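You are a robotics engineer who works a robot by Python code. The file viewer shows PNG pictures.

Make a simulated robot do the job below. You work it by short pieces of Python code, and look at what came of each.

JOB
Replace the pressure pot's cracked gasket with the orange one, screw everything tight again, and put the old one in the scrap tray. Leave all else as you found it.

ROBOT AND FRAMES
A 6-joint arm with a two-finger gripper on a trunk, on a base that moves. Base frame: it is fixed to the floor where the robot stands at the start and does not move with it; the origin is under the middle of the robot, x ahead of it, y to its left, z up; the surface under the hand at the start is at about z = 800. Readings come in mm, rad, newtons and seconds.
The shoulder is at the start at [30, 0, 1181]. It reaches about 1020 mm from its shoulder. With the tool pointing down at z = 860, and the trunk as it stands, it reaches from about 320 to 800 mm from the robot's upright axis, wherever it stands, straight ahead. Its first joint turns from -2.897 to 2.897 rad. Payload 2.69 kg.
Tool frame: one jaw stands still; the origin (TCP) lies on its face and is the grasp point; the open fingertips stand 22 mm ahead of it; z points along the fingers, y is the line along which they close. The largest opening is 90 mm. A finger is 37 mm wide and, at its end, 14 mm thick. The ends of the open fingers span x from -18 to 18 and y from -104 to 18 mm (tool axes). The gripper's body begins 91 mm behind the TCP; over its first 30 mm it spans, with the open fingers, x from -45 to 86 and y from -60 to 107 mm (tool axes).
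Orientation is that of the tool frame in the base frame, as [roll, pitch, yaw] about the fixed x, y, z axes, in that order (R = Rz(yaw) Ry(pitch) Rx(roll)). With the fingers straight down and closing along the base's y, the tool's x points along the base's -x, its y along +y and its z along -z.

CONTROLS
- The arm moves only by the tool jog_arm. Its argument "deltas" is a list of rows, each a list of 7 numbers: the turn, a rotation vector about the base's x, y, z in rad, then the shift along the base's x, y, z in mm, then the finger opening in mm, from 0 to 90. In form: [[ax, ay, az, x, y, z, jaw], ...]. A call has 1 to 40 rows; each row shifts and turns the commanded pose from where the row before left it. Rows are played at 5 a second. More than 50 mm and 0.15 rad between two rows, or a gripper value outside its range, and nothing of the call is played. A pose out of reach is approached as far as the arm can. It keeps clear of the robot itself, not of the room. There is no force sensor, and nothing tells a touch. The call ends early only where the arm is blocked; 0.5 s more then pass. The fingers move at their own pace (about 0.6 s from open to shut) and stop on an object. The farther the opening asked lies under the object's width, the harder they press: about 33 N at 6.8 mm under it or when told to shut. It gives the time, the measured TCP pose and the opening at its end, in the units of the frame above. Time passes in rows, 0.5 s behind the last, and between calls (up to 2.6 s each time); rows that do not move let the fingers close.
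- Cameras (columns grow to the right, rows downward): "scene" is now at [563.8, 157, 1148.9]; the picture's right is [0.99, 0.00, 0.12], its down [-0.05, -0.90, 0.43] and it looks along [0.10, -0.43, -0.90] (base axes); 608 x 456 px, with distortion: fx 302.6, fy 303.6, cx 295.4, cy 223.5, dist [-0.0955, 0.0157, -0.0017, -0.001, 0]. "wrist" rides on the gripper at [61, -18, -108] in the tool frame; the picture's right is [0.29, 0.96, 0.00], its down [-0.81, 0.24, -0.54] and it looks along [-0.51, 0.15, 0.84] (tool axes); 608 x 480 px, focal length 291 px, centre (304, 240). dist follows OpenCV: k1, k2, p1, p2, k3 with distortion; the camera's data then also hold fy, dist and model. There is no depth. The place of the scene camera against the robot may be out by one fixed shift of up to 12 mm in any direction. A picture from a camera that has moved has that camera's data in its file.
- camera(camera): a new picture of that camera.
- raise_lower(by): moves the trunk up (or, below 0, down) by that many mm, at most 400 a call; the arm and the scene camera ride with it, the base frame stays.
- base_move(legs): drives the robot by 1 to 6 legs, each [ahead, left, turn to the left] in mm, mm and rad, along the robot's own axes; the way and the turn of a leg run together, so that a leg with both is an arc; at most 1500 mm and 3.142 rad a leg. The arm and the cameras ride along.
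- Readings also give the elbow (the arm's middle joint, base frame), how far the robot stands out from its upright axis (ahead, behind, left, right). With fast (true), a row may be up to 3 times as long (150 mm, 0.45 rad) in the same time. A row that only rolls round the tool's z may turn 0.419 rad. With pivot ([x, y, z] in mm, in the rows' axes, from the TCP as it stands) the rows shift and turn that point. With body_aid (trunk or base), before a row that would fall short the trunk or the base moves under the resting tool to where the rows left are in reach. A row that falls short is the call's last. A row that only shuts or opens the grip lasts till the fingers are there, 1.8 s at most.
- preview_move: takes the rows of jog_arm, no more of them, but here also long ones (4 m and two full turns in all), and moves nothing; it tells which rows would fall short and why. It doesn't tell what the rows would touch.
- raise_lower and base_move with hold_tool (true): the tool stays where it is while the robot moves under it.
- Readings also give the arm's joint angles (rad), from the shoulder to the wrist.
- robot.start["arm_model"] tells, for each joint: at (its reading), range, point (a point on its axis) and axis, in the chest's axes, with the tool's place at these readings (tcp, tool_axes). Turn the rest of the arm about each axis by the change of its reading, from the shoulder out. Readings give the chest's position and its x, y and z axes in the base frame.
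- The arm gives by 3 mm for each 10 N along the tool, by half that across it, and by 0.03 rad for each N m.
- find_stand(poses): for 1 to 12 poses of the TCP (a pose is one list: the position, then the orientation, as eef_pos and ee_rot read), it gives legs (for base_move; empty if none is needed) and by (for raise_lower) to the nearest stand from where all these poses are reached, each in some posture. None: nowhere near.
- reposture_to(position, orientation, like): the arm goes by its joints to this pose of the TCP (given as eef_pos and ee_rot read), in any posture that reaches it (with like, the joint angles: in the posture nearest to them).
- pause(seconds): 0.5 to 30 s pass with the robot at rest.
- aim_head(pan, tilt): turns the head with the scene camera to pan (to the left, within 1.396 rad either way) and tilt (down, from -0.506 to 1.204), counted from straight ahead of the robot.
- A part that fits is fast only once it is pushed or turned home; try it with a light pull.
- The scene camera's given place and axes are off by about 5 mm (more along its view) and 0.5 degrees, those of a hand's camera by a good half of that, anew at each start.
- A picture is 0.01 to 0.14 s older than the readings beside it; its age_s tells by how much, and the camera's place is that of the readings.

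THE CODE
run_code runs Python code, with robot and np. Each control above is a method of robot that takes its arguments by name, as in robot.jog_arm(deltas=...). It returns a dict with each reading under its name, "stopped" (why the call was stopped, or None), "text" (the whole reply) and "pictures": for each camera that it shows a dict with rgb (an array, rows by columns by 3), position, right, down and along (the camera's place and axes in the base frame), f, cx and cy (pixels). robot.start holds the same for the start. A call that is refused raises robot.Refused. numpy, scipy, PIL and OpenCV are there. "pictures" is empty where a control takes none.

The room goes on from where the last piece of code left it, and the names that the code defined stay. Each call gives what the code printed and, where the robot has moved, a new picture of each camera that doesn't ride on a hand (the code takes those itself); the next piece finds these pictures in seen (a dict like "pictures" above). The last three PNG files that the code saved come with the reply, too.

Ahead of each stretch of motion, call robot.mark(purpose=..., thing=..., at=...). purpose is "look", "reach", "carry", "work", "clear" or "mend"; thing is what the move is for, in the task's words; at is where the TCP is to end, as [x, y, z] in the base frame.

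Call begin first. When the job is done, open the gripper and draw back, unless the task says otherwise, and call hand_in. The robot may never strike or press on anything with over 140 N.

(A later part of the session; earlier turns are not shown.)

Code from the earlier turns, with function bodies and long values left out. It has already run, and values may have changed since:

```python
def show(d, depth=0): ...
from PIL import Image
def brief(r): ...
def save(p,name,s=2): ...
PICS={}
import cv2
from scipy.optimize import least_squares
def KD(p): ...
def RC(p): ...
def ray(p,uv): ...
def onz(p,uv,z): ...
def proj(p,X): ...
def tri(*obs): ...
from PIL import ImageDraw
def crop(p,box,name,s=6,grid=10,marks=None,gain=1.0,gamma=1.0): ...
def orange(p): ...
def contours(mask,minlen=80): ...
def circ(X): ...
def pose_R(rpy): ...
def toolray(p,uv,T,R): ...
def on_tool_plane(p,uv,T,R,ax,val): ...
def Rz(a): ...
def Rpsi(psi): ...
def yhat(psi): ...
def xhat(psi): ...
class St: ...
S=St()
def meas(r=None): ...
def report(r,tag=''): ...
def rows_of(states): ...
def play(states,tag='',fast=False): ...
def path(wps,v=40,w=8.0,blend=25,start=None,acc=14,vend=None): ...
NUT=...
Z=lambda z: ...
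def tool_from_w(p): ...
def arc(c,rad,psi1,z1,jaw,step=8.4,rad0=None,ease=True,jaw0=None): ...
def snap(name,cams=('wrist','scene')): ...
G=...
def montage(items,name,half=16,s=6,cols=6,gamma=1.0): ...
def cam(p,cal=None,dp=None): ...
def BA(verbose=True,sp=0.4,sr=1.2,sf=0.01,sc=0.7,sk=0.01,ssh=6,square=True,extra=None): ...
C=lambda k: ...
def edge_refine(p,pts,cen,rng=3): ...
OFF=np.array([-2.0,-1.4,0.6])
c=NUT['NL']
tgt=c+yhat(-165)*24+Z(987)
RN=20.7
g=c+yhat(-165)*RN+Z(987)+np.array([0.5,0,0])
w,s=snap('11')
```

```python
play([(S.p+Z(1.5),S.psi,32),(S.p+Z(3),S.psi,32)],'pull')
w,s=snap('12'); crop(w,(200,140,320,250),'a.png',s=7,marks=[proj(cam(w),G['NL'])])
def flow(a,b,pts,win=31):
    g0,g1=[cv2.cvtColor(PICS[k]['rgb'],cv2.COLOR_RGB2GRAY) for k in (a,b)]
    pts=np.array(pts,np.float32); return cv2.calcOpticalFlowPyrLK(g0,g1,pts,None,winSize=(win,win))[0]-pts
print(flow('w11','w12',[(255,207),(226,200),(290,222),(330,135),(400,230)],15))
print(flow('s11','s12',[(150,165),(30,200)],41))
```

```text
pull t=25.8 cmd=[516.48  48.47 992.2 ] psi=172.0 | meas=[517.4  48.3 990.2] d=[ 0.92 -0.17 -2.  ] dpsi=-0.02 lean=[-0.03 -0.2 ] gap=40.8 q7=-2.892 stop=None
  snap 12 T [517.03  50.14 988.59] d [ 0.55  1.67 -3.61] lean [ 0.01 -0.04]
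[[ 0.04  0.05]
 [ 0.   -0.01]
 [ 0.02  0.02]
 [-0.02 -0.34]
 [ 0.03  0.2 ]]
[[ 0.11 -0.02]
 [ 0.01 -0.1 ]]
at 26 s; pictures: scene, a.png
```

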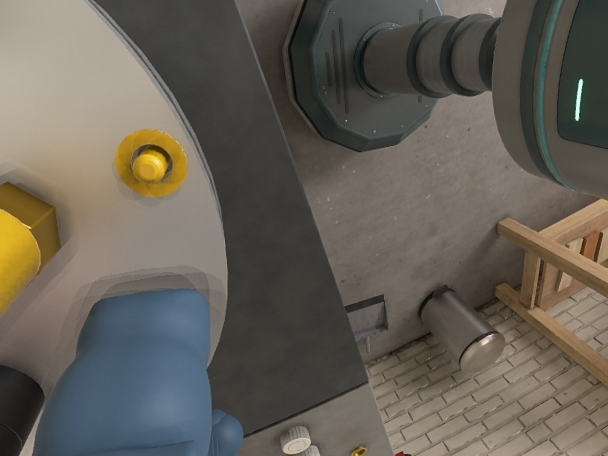

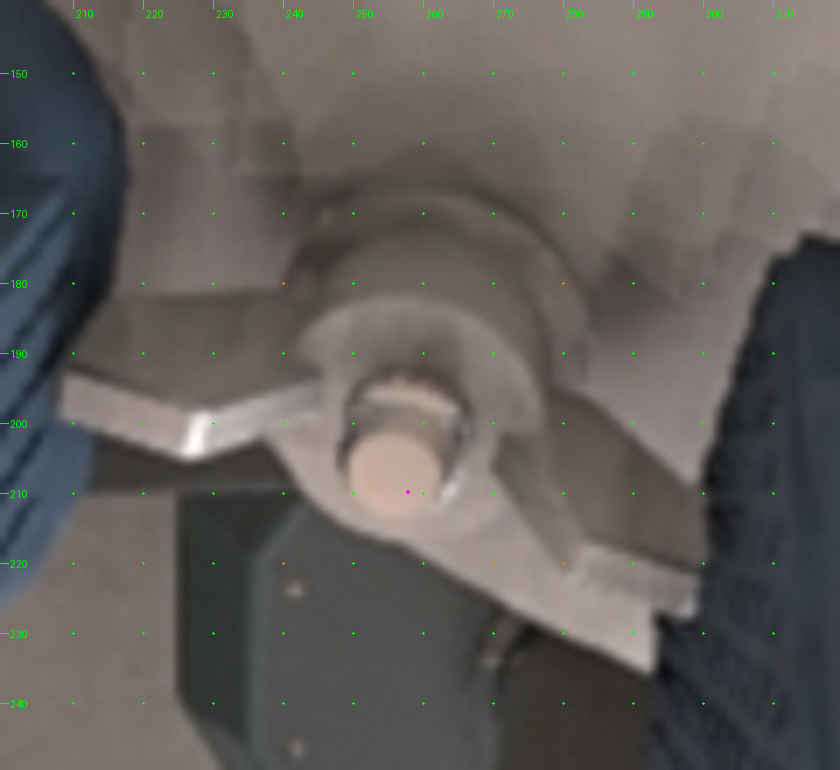

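```python
import time
OPEN=49.5; RO=24.5
def ease_ts(tot,step):
    n=int(np.ceil(abs(tot)/step))+1; w=np.ones(n)
    if n>2: w[0]=w[-1]=0.5
    return np.cumsum(w)/w.sum()
def st_return(c,psi0,psi1,z0,z1,bulge=7.0,step=15):
    """open, swing round the nut, come in and shut"""
    out=[(c+yhat(psi0)*(RN+0.5)+Z(z0),psi0,OPEN),(c+yhat(psi0)*(RN+2)+Z(z0),psi0,OPEN),(c+yhat(psi0)*RO+Z(z0),psi0,OPEN)]
    for t in ease_ts(psi1-psi0,step):
        a=psi0+(psi1-psi0)*t; out.append((c+yhat(a)*(RO+bulge*np.sin(np.radians(a-psi0))**2)+Z(z0+(z1-z0)*t),a,OPEN))
    g=c+yhat(psi1)*RN+Z(z1)
    return out+[(g,psi1,OPEN-3.5),(g,psi1,32),(g,psi1,32)]
def st_turn(c,psi0,psi1,z0,z1,step=13):
    return [(c+yhat(psi0+(psi1-psi0)*t)*RN+Z(z0+(z1-z0)*t),psi0+(psi1-psi0)*t,32) for t in ease_ts(psi1-psi0,step)]
def nutview(w,name,s=7): crop(w,(200,140,320,250),name,s=s)
robot.mark(purpose='work',thing='near left wing nut',at=[float(v) for v in c+yhat(172)*RN+Z(991)])
play([(S.p-Z(3.5),S.psi,32)]+st_return(c,172,-12,988.5,988.0),'regrip',fast=True)
w,s=snap('13'); nutview(w,'a.png')
play(st_turn(c,-12,172,988,991),'turn',fast=True)
w,s=snap('14'); nutview(w,'b.png')
```

```text
regrip t=30.7 cmd=[523.66  89.22 988.  ] psi=-12.0 | meas=[522.7  88.6 989.5] d=[-0.96 -0.62  1.5 ] dpsi=-0.18 lean=[ 0.19 -0.19] gap=40.8 q7=0.398 stop=None
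  snap 13 T [523.47  87.75 989.68] d [-0.19 -1.47  1.68] lean [ 0.1  -0.28]
turn t=34.3 cmd=[516.48  48.47 991.  ] psi=172.0 | meas=[517.1  48.4 991.8] d=[ 0.62 -0.07  0.8 ] dpsi=0.15 lean=[-0.   -0.03] gap=40.8 q7=-2.906 stop=None
  snap 14 T [516.22  48.9  990.86] d [-0.26  0.43 -0.14] lean [-0.07  0.13]
at 34 s; pictures: scene, a.png, b.png
```

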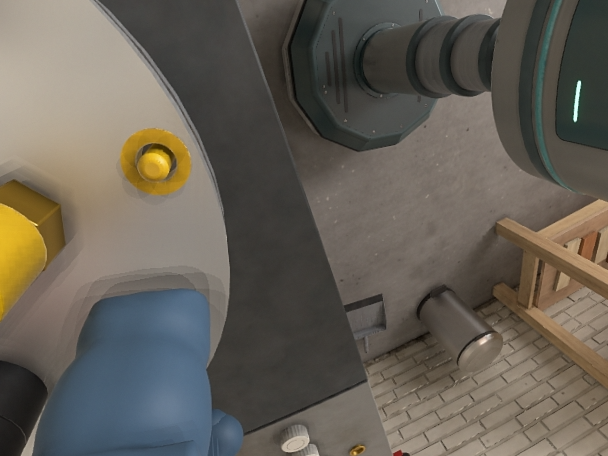

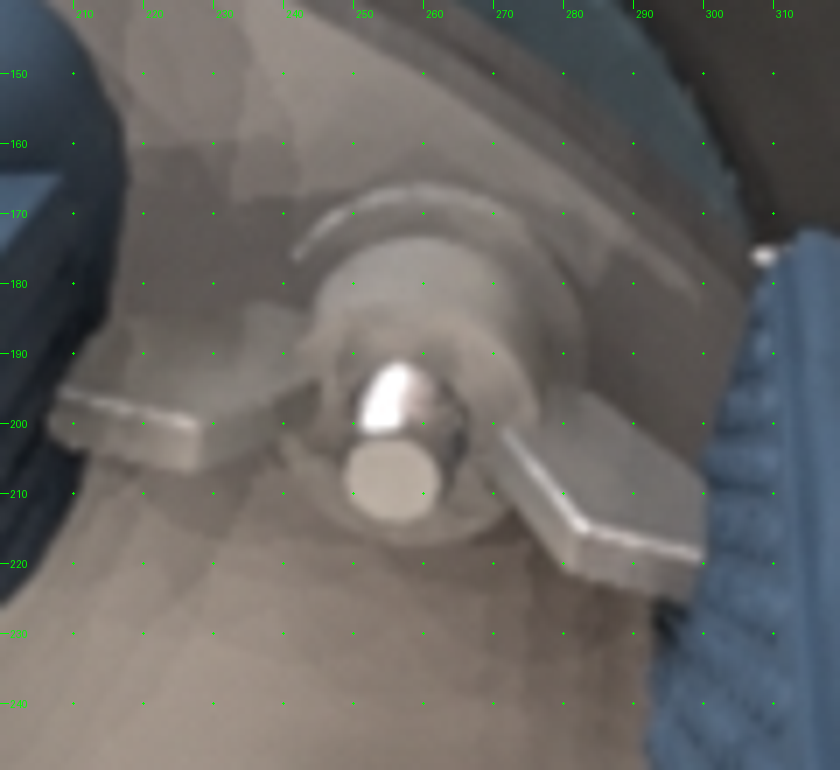

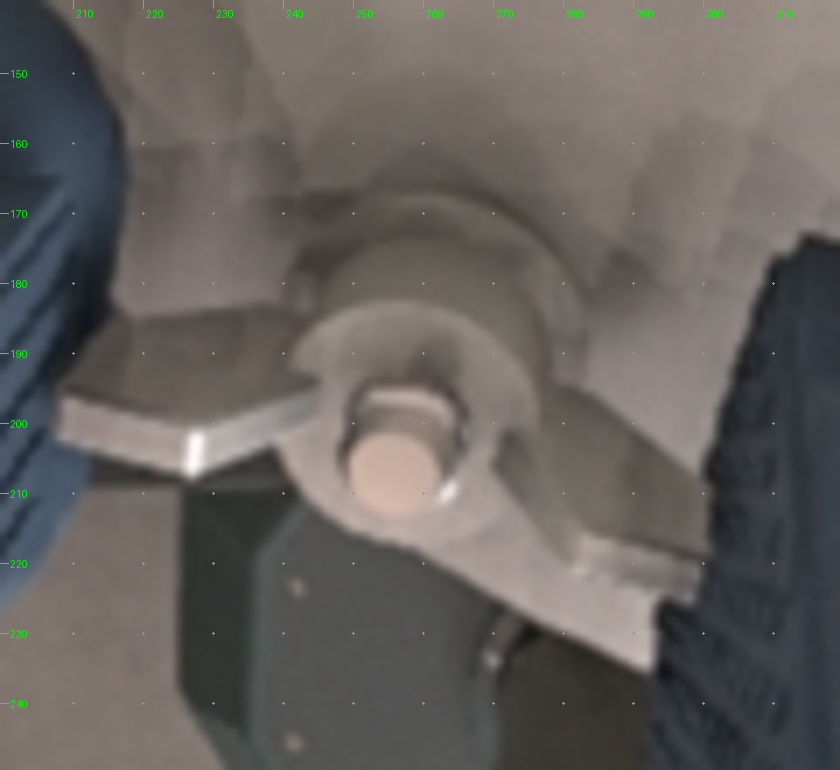

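```python
def studshift(a,b):
    return flow(a,b,[(255.6,207)],17)[0]
print(studshift('w12','w14'))
turned=521; zc=988.6; prev='w14'
for i in range(3):
    st=[(c+yhat(172)*RN+Z(zc),172,32)]+st_return(c,172,-8,zc,zc)+st_turn(c,-8,172,zc,zc+4.5)
    play(st,f'cycle {i}',fast=True); turned+=180
    w,s=snap(f'15_{i}'); d=studshift(prev,f'w15_{i}'); print('turned',turned,'shift',d, 'vs w12',studshift('w12',f'w15_{i}')); prev=f'w15_{i}'
    nutview(w,'abc'[i]+'.png')
    if d[1]<-1.8 or S.last['stopped']: break
    zc+=0.6
```

```text
[-0.07  0.07]
cycle 0 t=42.0 cmd=[516.48  48.47 993.1 ] psi=172.0 | meas=[517.   49.4 992.1] d=[ 0.52  0.93 -1.  ] dpsi=0.38 lean=[-0.43 -0.21] gap=40.8 q7=-2.901 stop=None
  snap 15_0 T [516.58  50.01 990.58] d [ 0.11  1.54 -2.52] lean [-0.42 -0.09]
turned 701 shift [ 0.29 -1.46] vs w12 [ 0.21 -1.38]
cycle 1 t=50.0 cmd=[516.48  48.47 993.7 ] psi=172.0 | meas=[516.6  48.  993.8] d=[ 0.12 -0.47  0.1 ] dpsi=0.04 lean=[-0.18 -0.07] gap=40.8 q7=-2.902 stop=None
  snap 15_1 T [517.63  49.81 992.27] d [ 1.16  1.34 -1.43] lean [-0.16  0.08]
turned 881 shift [ 0.23 -0.66] vs w12 [ 0.48 -2.09]
cycle 2 t=57.7 cmd=[516.48  48.47 994.3 ] psi=172.0 | meas=[517.9  48.1 992.9] d=[ 1.42 -0.37 -1.4 ] dpsi=-0.02 lean=[-0.07 -0.08] gap=40.8 q7=-2.902 stop=None
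  snap 15_2 T [518.42  48.78 992.96] d [ 1.94  0.31 -1.34] lean [-0.16  0.11]
turned 1061 shift [-0.76  2.88] vs w12 [-0.13  0.29]
at 58 s; pictures: scene, a.png, b.png, c.png
```

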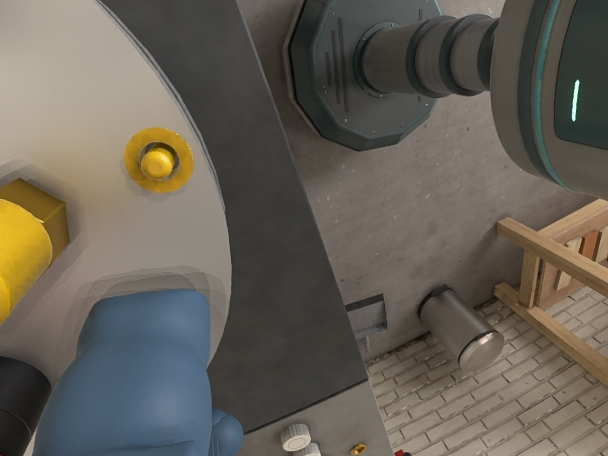

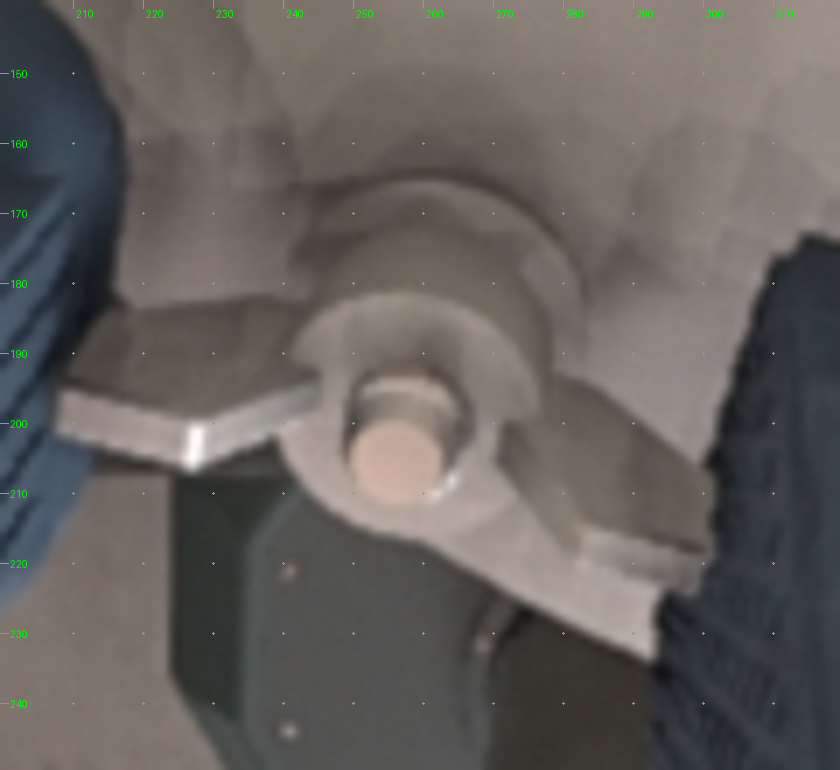

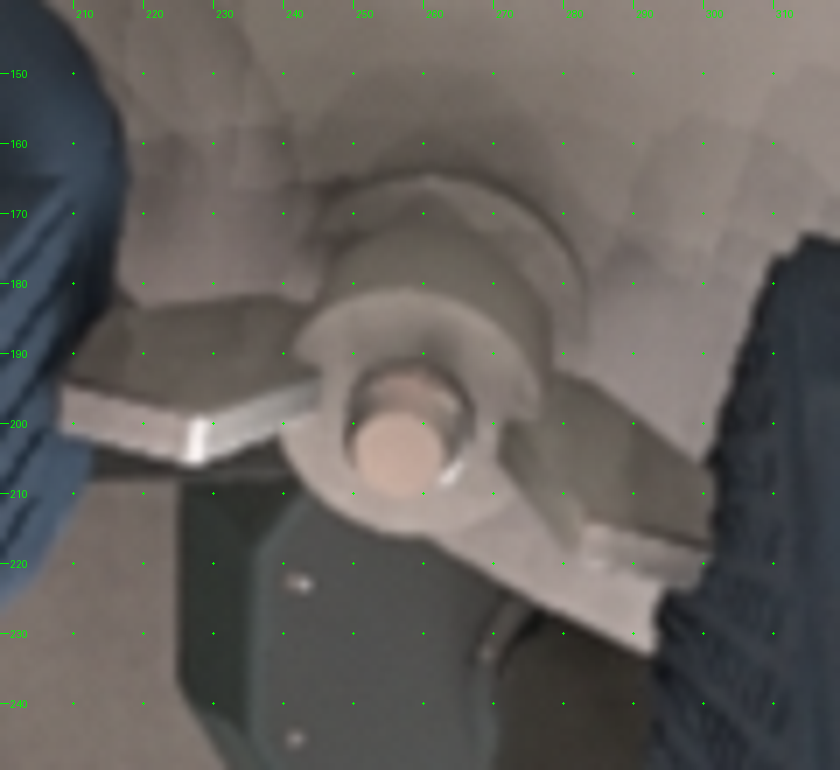

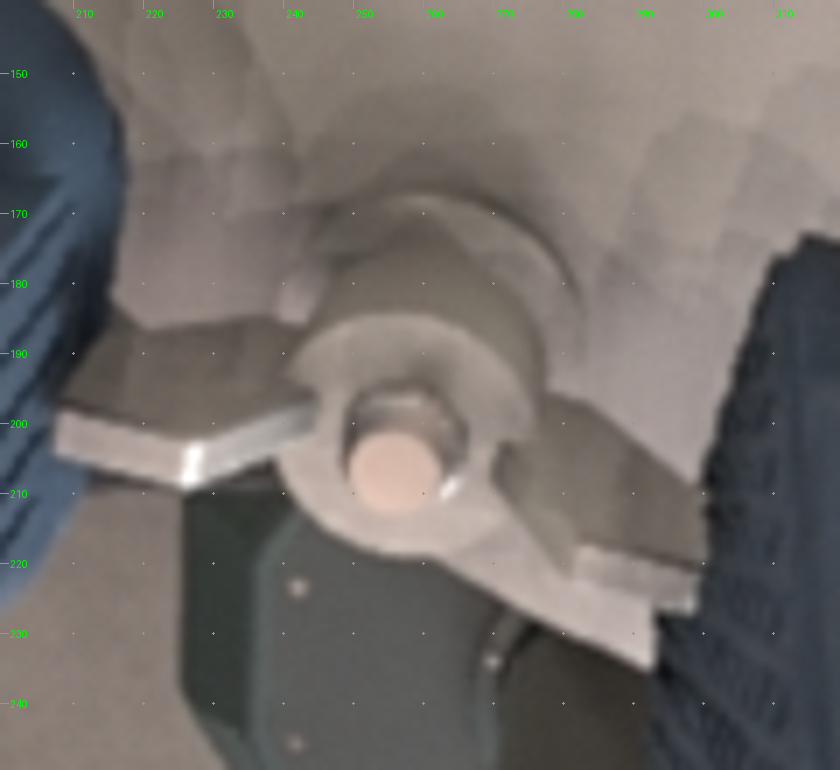

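```python
play([(S.p+Z(2),S.psi,32),(S.p+Z(2),S.psi,32)],'pull')
w,s=snap('16'); nutview(w,'a.png'); print(studshift('w15_2','w16'), flow('s15_2','s16',[(158,162)],41))
crop(PICS['s9'],(425,275,540,370),'b.png',s=10,gamma=0.9)
crop(PICS['s4'],(380,210,480,320),'c.png',s=9,grid=10,marks=[proj(C('s4'),np.r_[G['FL'][:2],z]) for z in np.arange(955.7,982,2)])
```

```text
pull t=58.1 cmd=[516.48  48.47 996.3 ] psi=172.0 | meas=[518.   48.1 993. ] d=[ 1.52 -0.37 -3.3 ] dpsi=0.15 lean=[-0.08 -0.2 ] gap=40.8 q7=-2.901 stop=None
  snap 16 T [518.4   49.37 991.84] d [ 1.93  0.9  -4.46] lean [-0.03 -0.02]
[ 0.01 -0.02] [[1.28 0.09]]
at 58 s; pictures: scene, a.png, b.png, c.png
```

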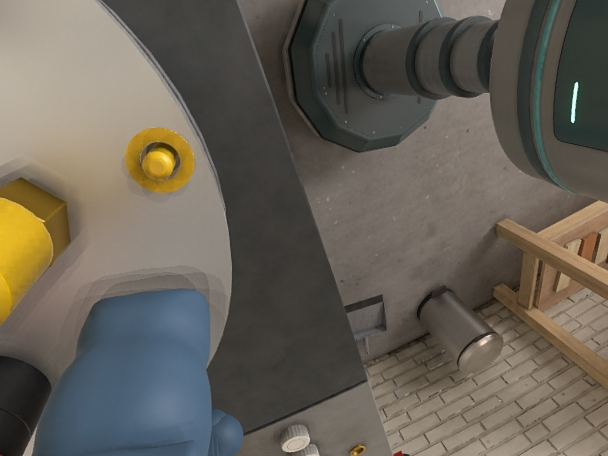

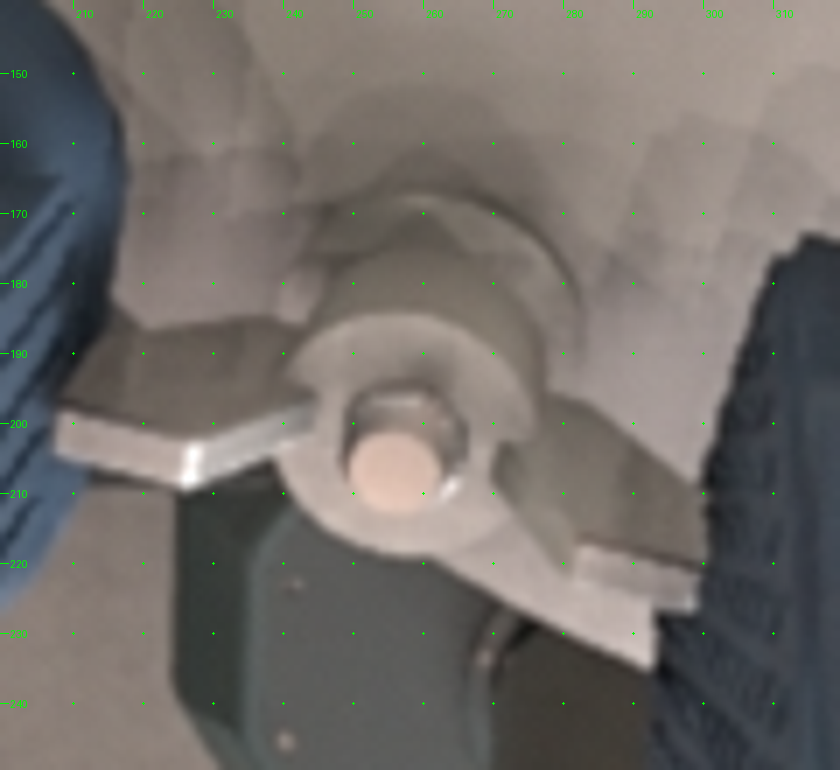

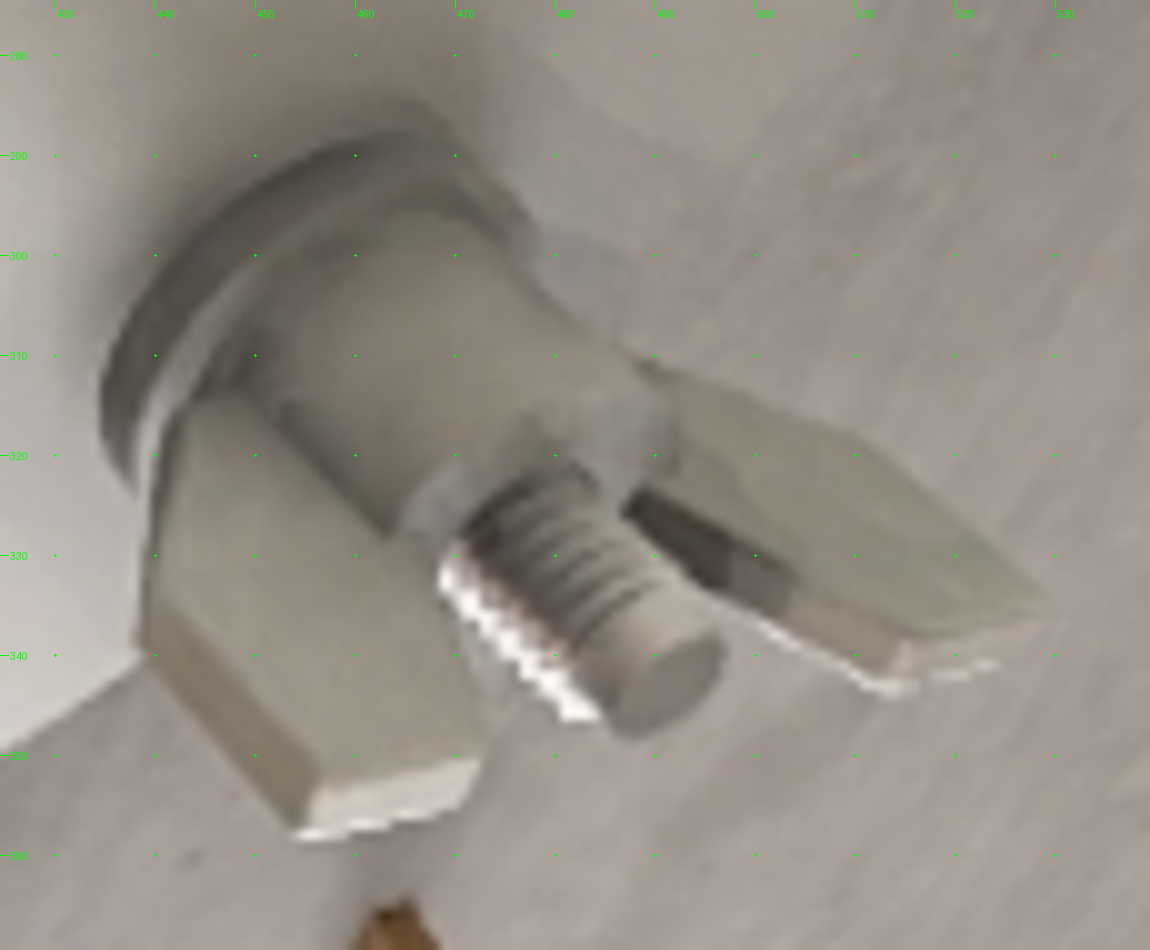

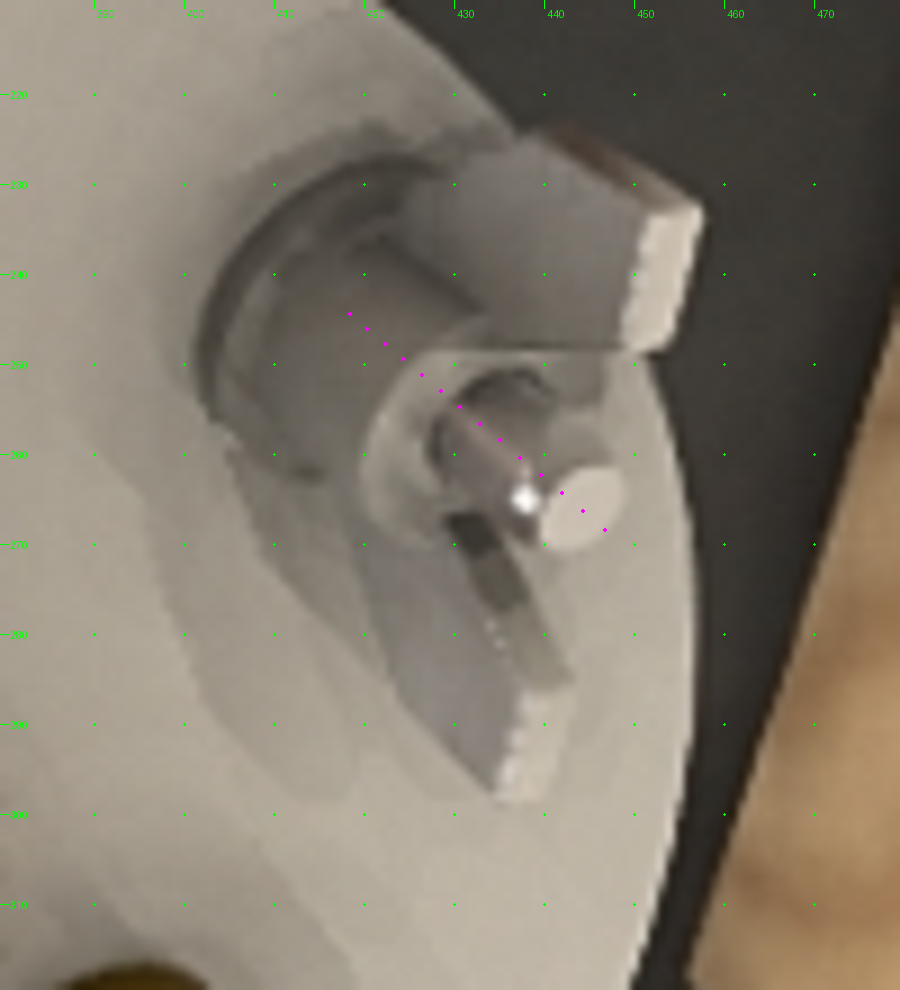

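```python
def cycle_states(c,pa,pb,z0,z1,zb,bulge=7.0,step=22,pnext=None):
    """from the shut grip at pa: open, swing to pb, shut, turn to pnext (default pa)"""
    pn=pa if pnext is None else pnext
    out=[(c+yhat(pa)*(RN+0.3)+Z(z0),pa,OPEN),(c+yhat(pa)*(RN+2.5)+Z(z0),pa,OPEN)]
    for t in ease_ts(pb-pa,step):
        a=pa+(pb-pa)*t; out.append((c+yhat(a)*((RO if t<1 else RO-1.5)+bulge*np.sin(np.radians(a-pa))**2)+Z(z0),a,OPEN))
    g=c+yhat(pb)*RN+Z(z0)
    out+=[(g,pb,OPEN-5),(g,pb,32),(g,pb,32)]
    for t in ease_ts(pn-pb,step):
        a=pb+(pn-pb)*t; out.append((c+yhat(a)*RN+Z(z0+(z1-z0)*t+zb*t),a,32))
    return out
def zerr():
    w=robot.camera(camera='wrist')['pictures']['wrist']; T,_=tool_from_w(w)
    return 0.5*(T[2]-S.p[2]+S.last['eef_pos'][2]-0.9-S.p[2])
def tilegrid(keys,name,box=(200,140,320,250),s=3,cols=4):
    ims=[crop(PICS[k],box,None,s=s,grid=0) for k in keys]; W,H=ims[0].size; rows=(len(ims)+cols-1)//cols
    M=Image.new('RGB',(cols*W,rows*H))
    for i,(k,t) in enumerate(zip(keys,ims)): ImageDraw.Draw(t).text((3,3),k,fill=(255,255,0)); M.paste(t,((i%cols)*W,(i//cols)*H))
    M.save(name)
zc=990.8; keys=[]; t0=time.time()
for i in range(6):
    play(cycle_states(c,172,-8,zc,zc+0.62,4.5),f'cycle {i}',fast=True); turned+=180; zc+=0.62
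    w,s=snap(f'17_{i}'); keys.append(f'w17_{i}'); e=zerr(); print('turned',turned,'zerr',round(e,1))
    if e>-1.8 or S.last['stopped']: break
tilegrid(keys,'a.png',s=4,cols=3); print(time.time()-t0)
```

```text
cycle 0 t=63.7 cmd=[516.48  48.47 995.92] psi=172.0 | meas=[516.   50.1 992.9] d=[-0.48  1.63 -3.02] dpsi=0.21 lean=[-0.55 -0.25] gap=40.8 q7=-2.901 stop=None
  snap 17_0 T [515.02  49.22 992.44] d [-1.46  0.74 -3.48] lean [-0.55 -0.11]
turned 1241 zerr -3.7
cycle 1 t=69.2 cmd=[516.48  48.47 996.54] psi=172.0 | meas=[516.2  48.7 994.6] d=[-0.28  0.23 -1.94] dpsi=-0.13 lean=[-0.33 -0.28] gap=40.8 q7=-2.894 stop=None
  snap 17_1 T [514.98  48.98 993.29] d [-1.49  0.51 -3.25] lean [-0.34 -0.13]
turned 1421 zerr -3.0
cycle 2 t=74.8 cmd=[516.48  48.47 997.16] psi=172.0 | meas=[516.2  46.3 999.8] d=[-0.28 -2.17  2.64] dpsi=-0.02 lean=[ 0.08 -0.28] gap=40.0 q7=-2.899 stop=None
  snap 17_2 T [515.6   47.75 998.98] d [-0.88 -0.73  1.82] lean [-0.06 -0.1 ]
turned 1601 zerr 1.8
26.110579252243042
at 75 s; pictures: scene, a.png
```

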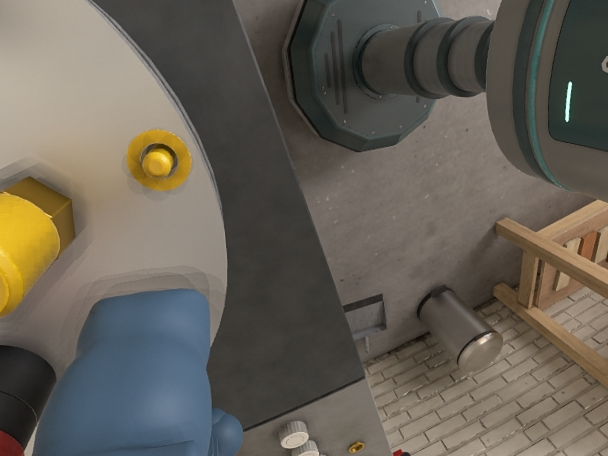

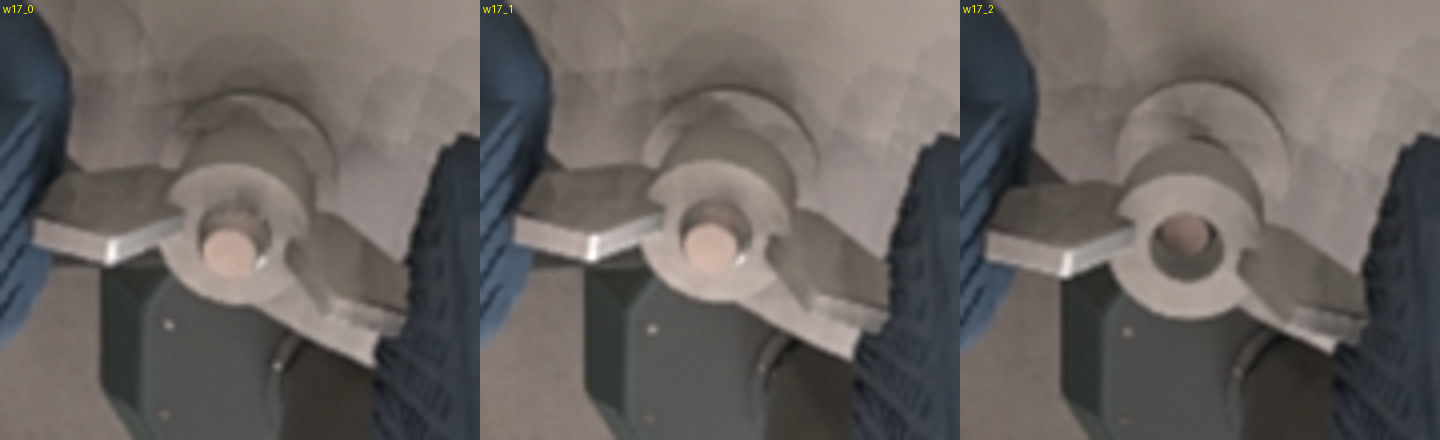

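```python
crop(PICS['w17_1'],(195,150,315,245),'a.png',s=9)
crop(PICS['w17_2'],(195,150,315,245),'b.png',s=9)
w=robot.camera(camera='wrist')['pictures']['wrist']; crop(w,(195,150,315,245),'c.png',s=9)
```

```text
at 75 s; pictures: a.png, b.png, c.png
```

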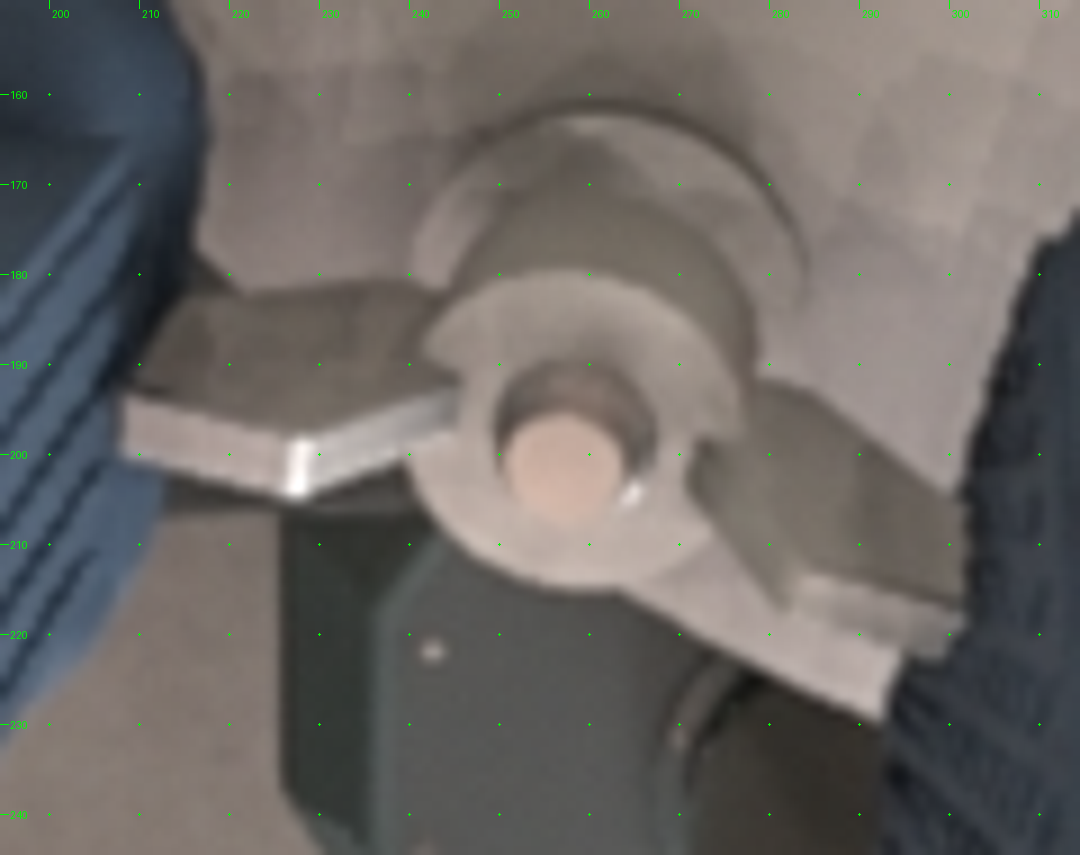

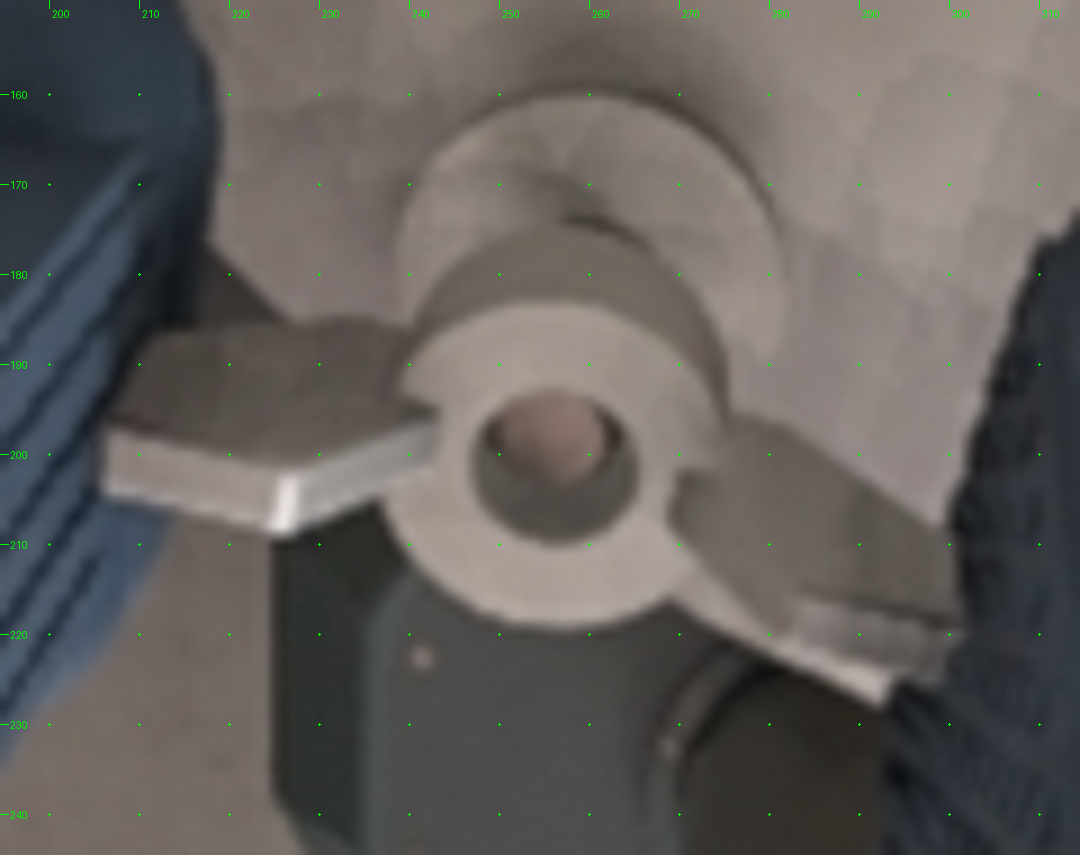

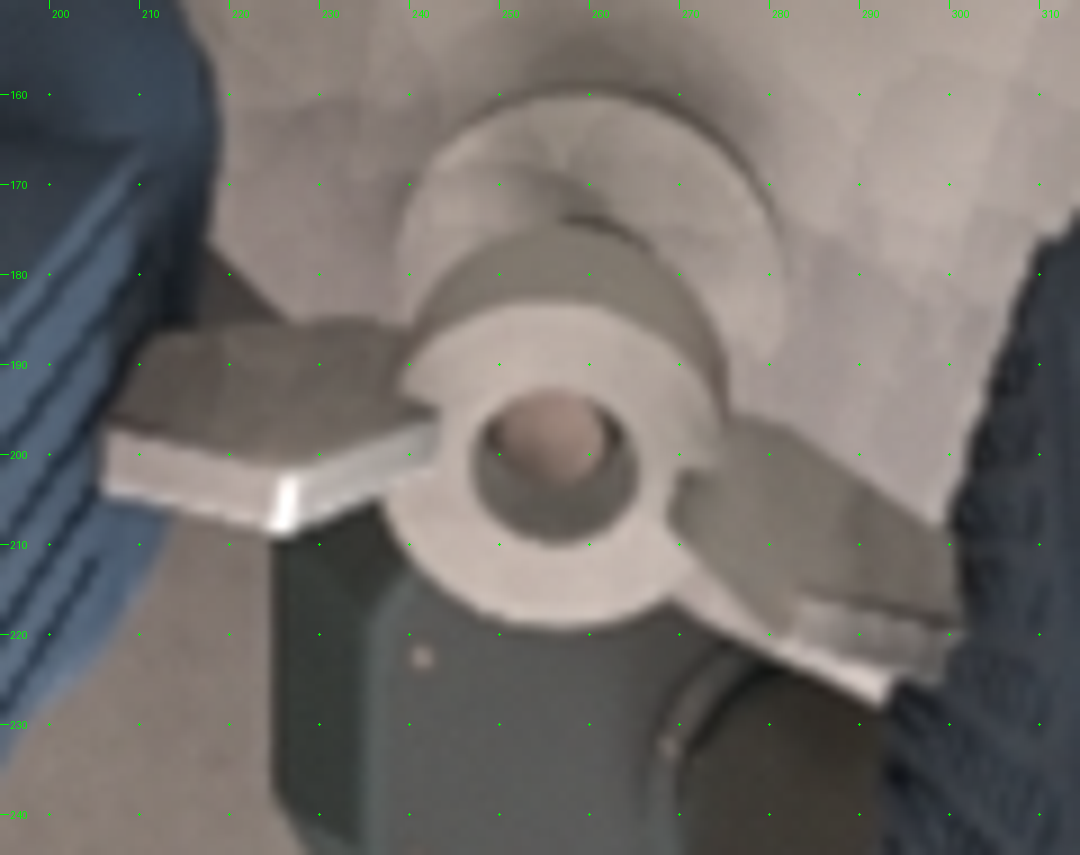

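```python
PA=10.85; P0=np.array([597.4,16.1,0]); UU=Rz(PA)@[1,0,0]; VV=Rz(PA)@[0,1,0]
def B(u,v,z): return P0+UU*u+VV*v+Z(z)
def UV(X): X=np.array(X)-P0; return np.stack([X@UU,X@VV,X[...,2]],-1)
x=np.array([-158.,0,795])
for it in range(3):
    E={}
    for k in ['w0','w4','w5','w6','w7','s0','s3','s4','s5','s6','s7','s11']:
        p=C(k);vs=np.arange(-400,420,10.);X=np.array([B(x[0]+x[1]*v/1000,v,x[2]) for v in vs])
        ok=((X-p['position'])@p['along']>0.6*np.linalg.norm(X-p['position'],axis=1))
        if ok.sum()<2: continue
        uv=proj(p,X[ok]);t=proj(p,X[ok]+VV)-uv;n=np.c_[t[:,1],-t[:,0]];n/=np.linalg.norm(n,axis=1)[:,None]; n*=np.sign(((proj(p,X[ok]+UU)-uv)*n).sum(1))[:,None]
        h,w_=p['rgb'].shape[:2];m=(uv[:,0]>5)&(uv[:,0]<w_-5)&(uv[:,1]>5)&(uv[:,1]<h-5)
        if m.sum()<2: continue
        e=edge_refine(p,uv[m],n[m],[7,3,2.5][it]); E[k]=e[e[:,2]>10][:,:2]
    def f(x,det=False):
        out={}
        for k,e in E.items():
            if len(e)>1: q=UV(onz(C(k),e,x[2])); out[k]=q[:,0]-x[0]-x[1]*q[:,1]/1000
        return out if det else np.concatenate(list(out.values()))
    o=least_squares(f,x,loss='cauchy',f_scale=0.7); x=o.x; print(x,np.median(abs(o.fun)),len(o.fun))
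print({k:(len(v),round(float(np.median(v)),1)) for k,v in f(x,True).items()})
for z in (792,796,800):
    print(z,'right end',UV(onz(C('s5'),(552,222),z)),UV(onz(C('w5'),(164,372),z)),'left end',UV(onz(C('s3'),(75,223),z)),UV(onz(C('w4'),(600,126),z)),'holder',UV(onz(C('s5'),(601,66),z)),UV(onz(C('s1'),(172,412),z)),UV(onz(C('s1'),(155,296),z)))
```

```text
[-159.57   -2.72  790.  ] 0.4554734569106855 352
[-159.53   -2.78  790.11] 0.4535841479139683 331
[-159.5    -2.78  790.16] 0.450365750006841 328
{'w0': (16, 0.4), 'w4': (25, 0.2), 'w5': (42, 0.0), 'w6': (32, 0.2), 'w7': (28, -0.1), 's0': (14, 0.3), 's3': (14, 0.5), 's4': (17, 0.8), 's5': (26, -0.2), 's6': (38, -0.1), 's7': (41, -0.5), 's11': (35, -0.4)}
792 right end [-156.19 -462.41  792.  ] [-158.03 -459.68  792.  ] left end [-157.65  415.18  792.  ] [-157.54  419.14  792.  ] holder [  66.86 -443.49  792.  ] [  66.47 -443.26  792.  ] [ 146.81 -189.27  792.  ]
796 right end [-153.68 -455.56  796.  ] [-156.91 -452.87  796.  ] left end [-155.8   413.19  796.  ] [-157.23  415.2   796.  ] holder [  66.3 -436.9  796. ] [  66.41 -437.35  796.  ] [ 145.93 -185.97  796.  ]
800 right end [-151.16 -448.71  800.  ] [-155.78 -446.07  800.  ] left end [-153.96  411.19  800.  ] [-156.92  411.26  800.  ] holder [  65.74 -430.31  800.  ] [  66.35 -431.45  800.  ] [ 145.05 -182.68  800.  ]
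at 75 s; pictures: none, as the robot has not moved
```

```python
BENCH=790.5
SPOT={'NL':B(-85,-215,0),'FL':B(-85,-270,0),'FR':B(-85,-325,0),'NR':B(-85,-380,0)}
PSN=100.85
tgt=SPOT['NL']+yhat(PSN)*RN
robot.mark(purpose='carry',thing='near left wing nut',at=[float(v) for v in tgt+Z(820)])
p0=S.p.copy(); p0[2]=0
wps=[(p0+Z(1022),172,32,12),(p0+Z(1045),172,32,25),(B(-115,-90,1045),135,32),(tgt+Z(1010),PSN+5,32),(tgt+Z(835),PSN,32)]
st=path(wps,v=40,blend=40)
pv=robot.preview_move(deltas=rows_of(st)); print(len(st),pv['text'])
play(st,'carry')
w,s=snap('18'); save(w,'a.png'); save(s,'b.png')
```

```text
17 every row is in reach
carry t=79.4 cmd=[ 534.06 -214.95  835.  ] psi=100.8 | meas=[ 535.7 -213.3  840.3] d=[1.64 1.65 5.3 ] dpsi=0.14 lean=[-0.2  -0.04] gap=40.0 q7=-2.162 stop=None
  snap 18 T [ 534.33 -212.91  840.05] d [0.27 2.04 5.05] lean [-0.14  0.07]
at 79 s; pictures: scene, a.png, b.png
```

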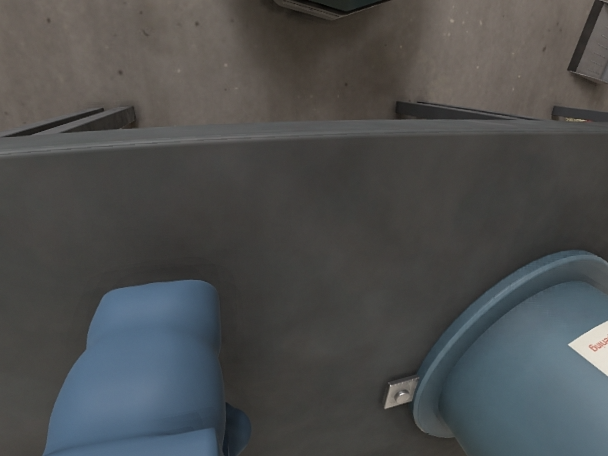

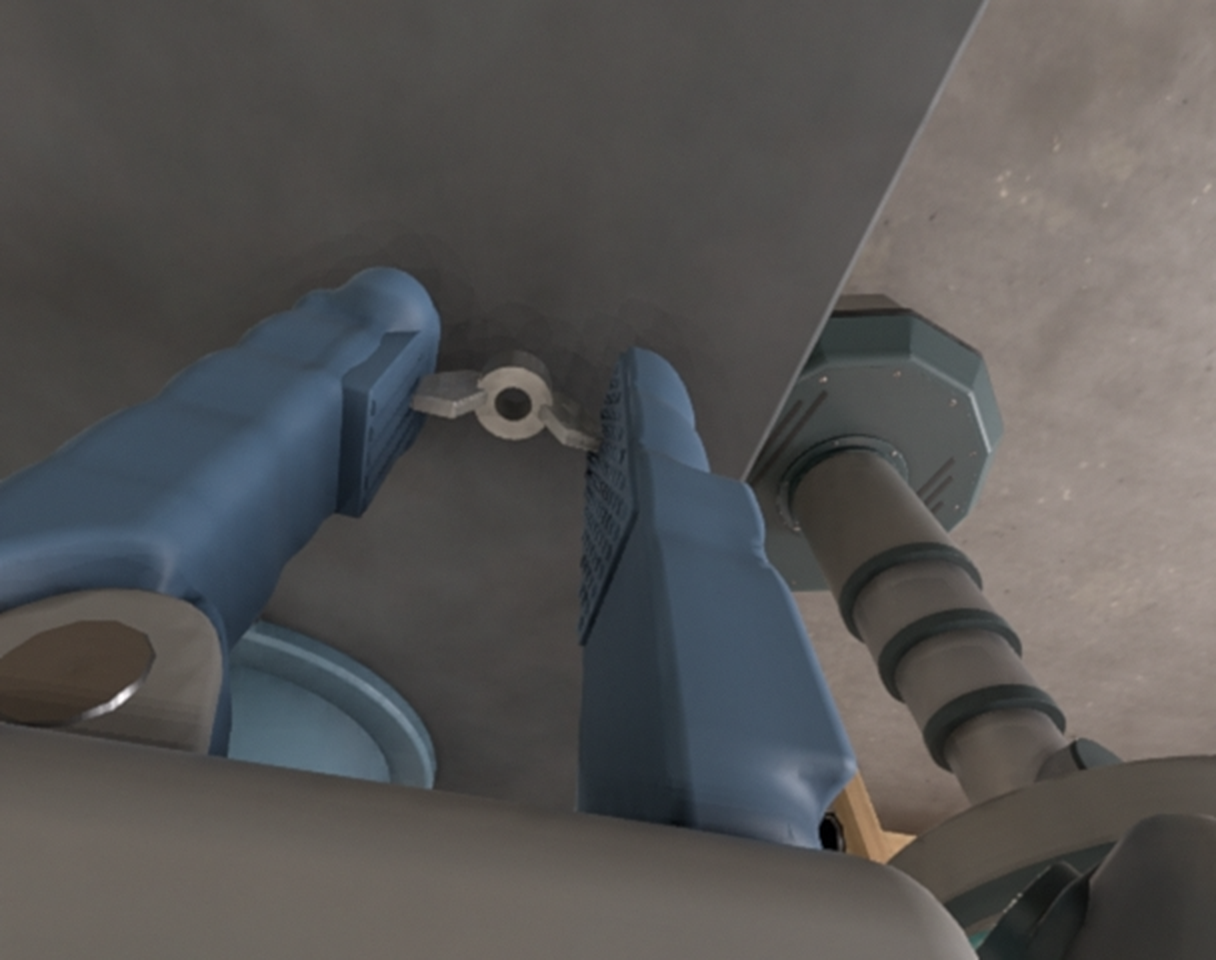

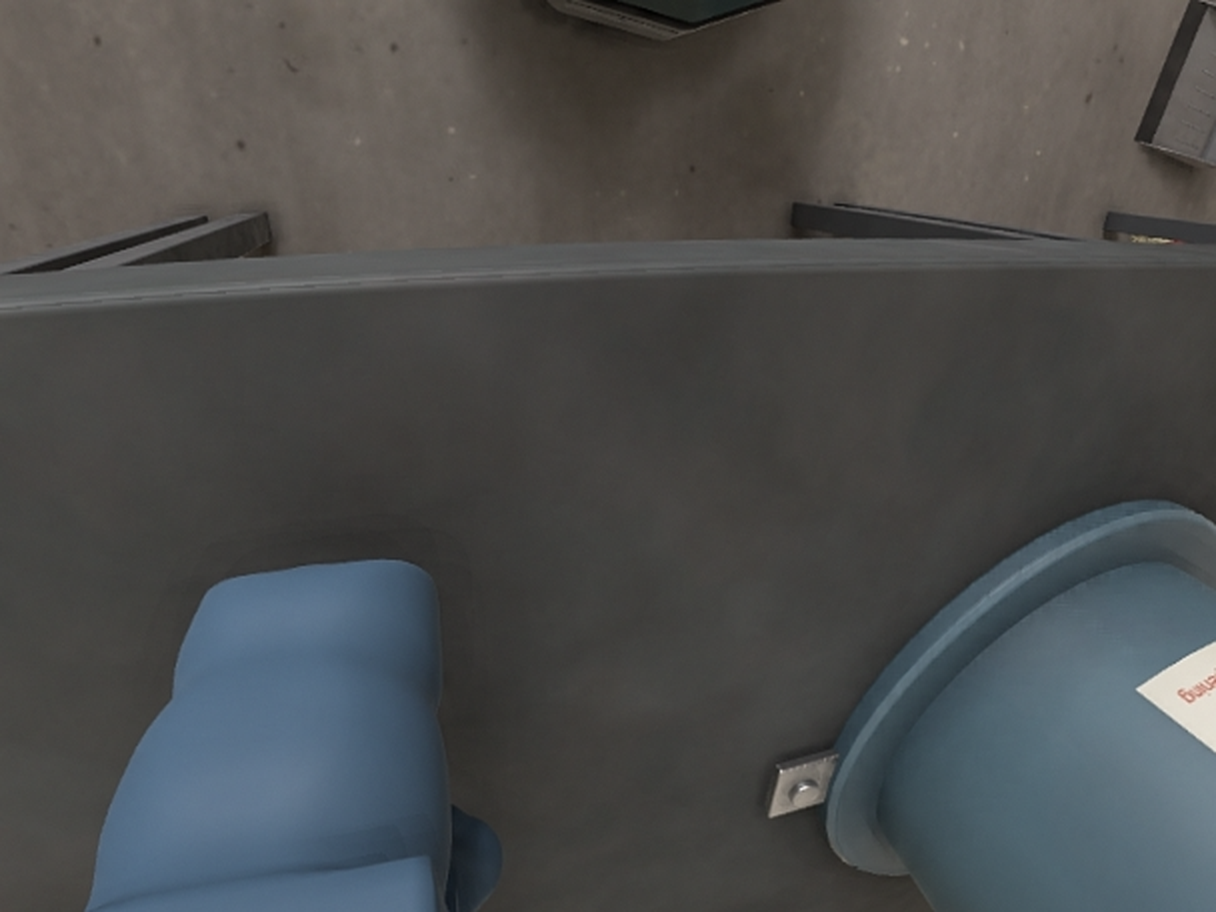

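```python
print(S.last['text'])
s=C('s18'); print(UV(G['foot']))
for z in (795,800,805): print(z,UV(onz(s,(402.5,394.5),z)), 'edge',UV(onz(s,[(10,156),(200,143),(400,135),(600,133)],z))[:,0], 'wedge',UV(onz(C('w18'),[(492,2),(440,100),(378,234)],z))[:,0])
print(flow('w17_2','w18',[(256,201),(226,203),(290,220),(256,178)],17))
robot.mark(purpose='look',thing='label on the pressure pot',at=[float(v) for v in S.p])
r=robot.aim_head(pan=-0.95,tilt=0.443); S.last=r; report(r,'head')
w,s=snap('19'); im=Image.fromarray(s['rgb']).rotate(90,expand=True); im.resize((im.width*2,im.height*2),Image.LANCZOS).save('a.png')
```

```text
clock: 79.4
eef_pos: [535.7, -213.3, 840.3]
ee_rot: [3.138, 0.0, -1.379]
finger_gap: 40.0
joint angles: [0.401, 0.909, 0.0, 1.775, -0.003, 0.456, -2.162]
elbow: [347.1, -130.6, 1401.5]
joints allow a turn about the tool's z of: [5.061, -0.873]
trunk travel left (down, up): [-250.0, 290.0]
robot x, y, heading: [2.3, -2.5, -0.003]
stands out: [598.0, 270.0, 270.0, 296.0]
chest position: [4.0, -1.2, 1179.7]
chest axes: [[1.0, 0.0, -0.0034], [0.0, 1.0, 0.0012], [0.0034, -0.0012, 1.0]]
head pan, tilt: [-0.248, 0.443]
[ -0.49  98.57 801.72]
795 [  4.9  -93.58 795.  ] edge [-157.99 -157.99 -158.15 -158.49] wedge [-157.83 -156.92 -160.46]
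800 [ -4.24 -98.53 800.  ] edge [-158.92 -158.92 -159.07 -159.39] wedge [-155.54 -154.66 -158.09]
805 [ -13.38 -103.48  805.  ] edge [-159.85 -159.85 -160.   -160.3 ] wedge [-153.25 -152.4  -155.72]
[[ 122.61 -176.14]
 [ 253.89  -11.91]
 [  13.77 -219.7 ]
 [ 146.41 -216.81]]
head t=80.8 cmd=[ 534.06 -214.95  835.  ] psi=100.8 | meas=[ 535.6 -213.4  840.3] d=[1.54 1.55 5.3 ] dpsi=0.14 lean=[-0.2  -0.04] gap=40.0 q7=-2.164 stop=None
  snap 19 T [ 534.33 -212.98  840.16] d [0.27 1.97 5.16] lean [-0.14  0.09]
at 81 s; pictures: scene, a.png
```

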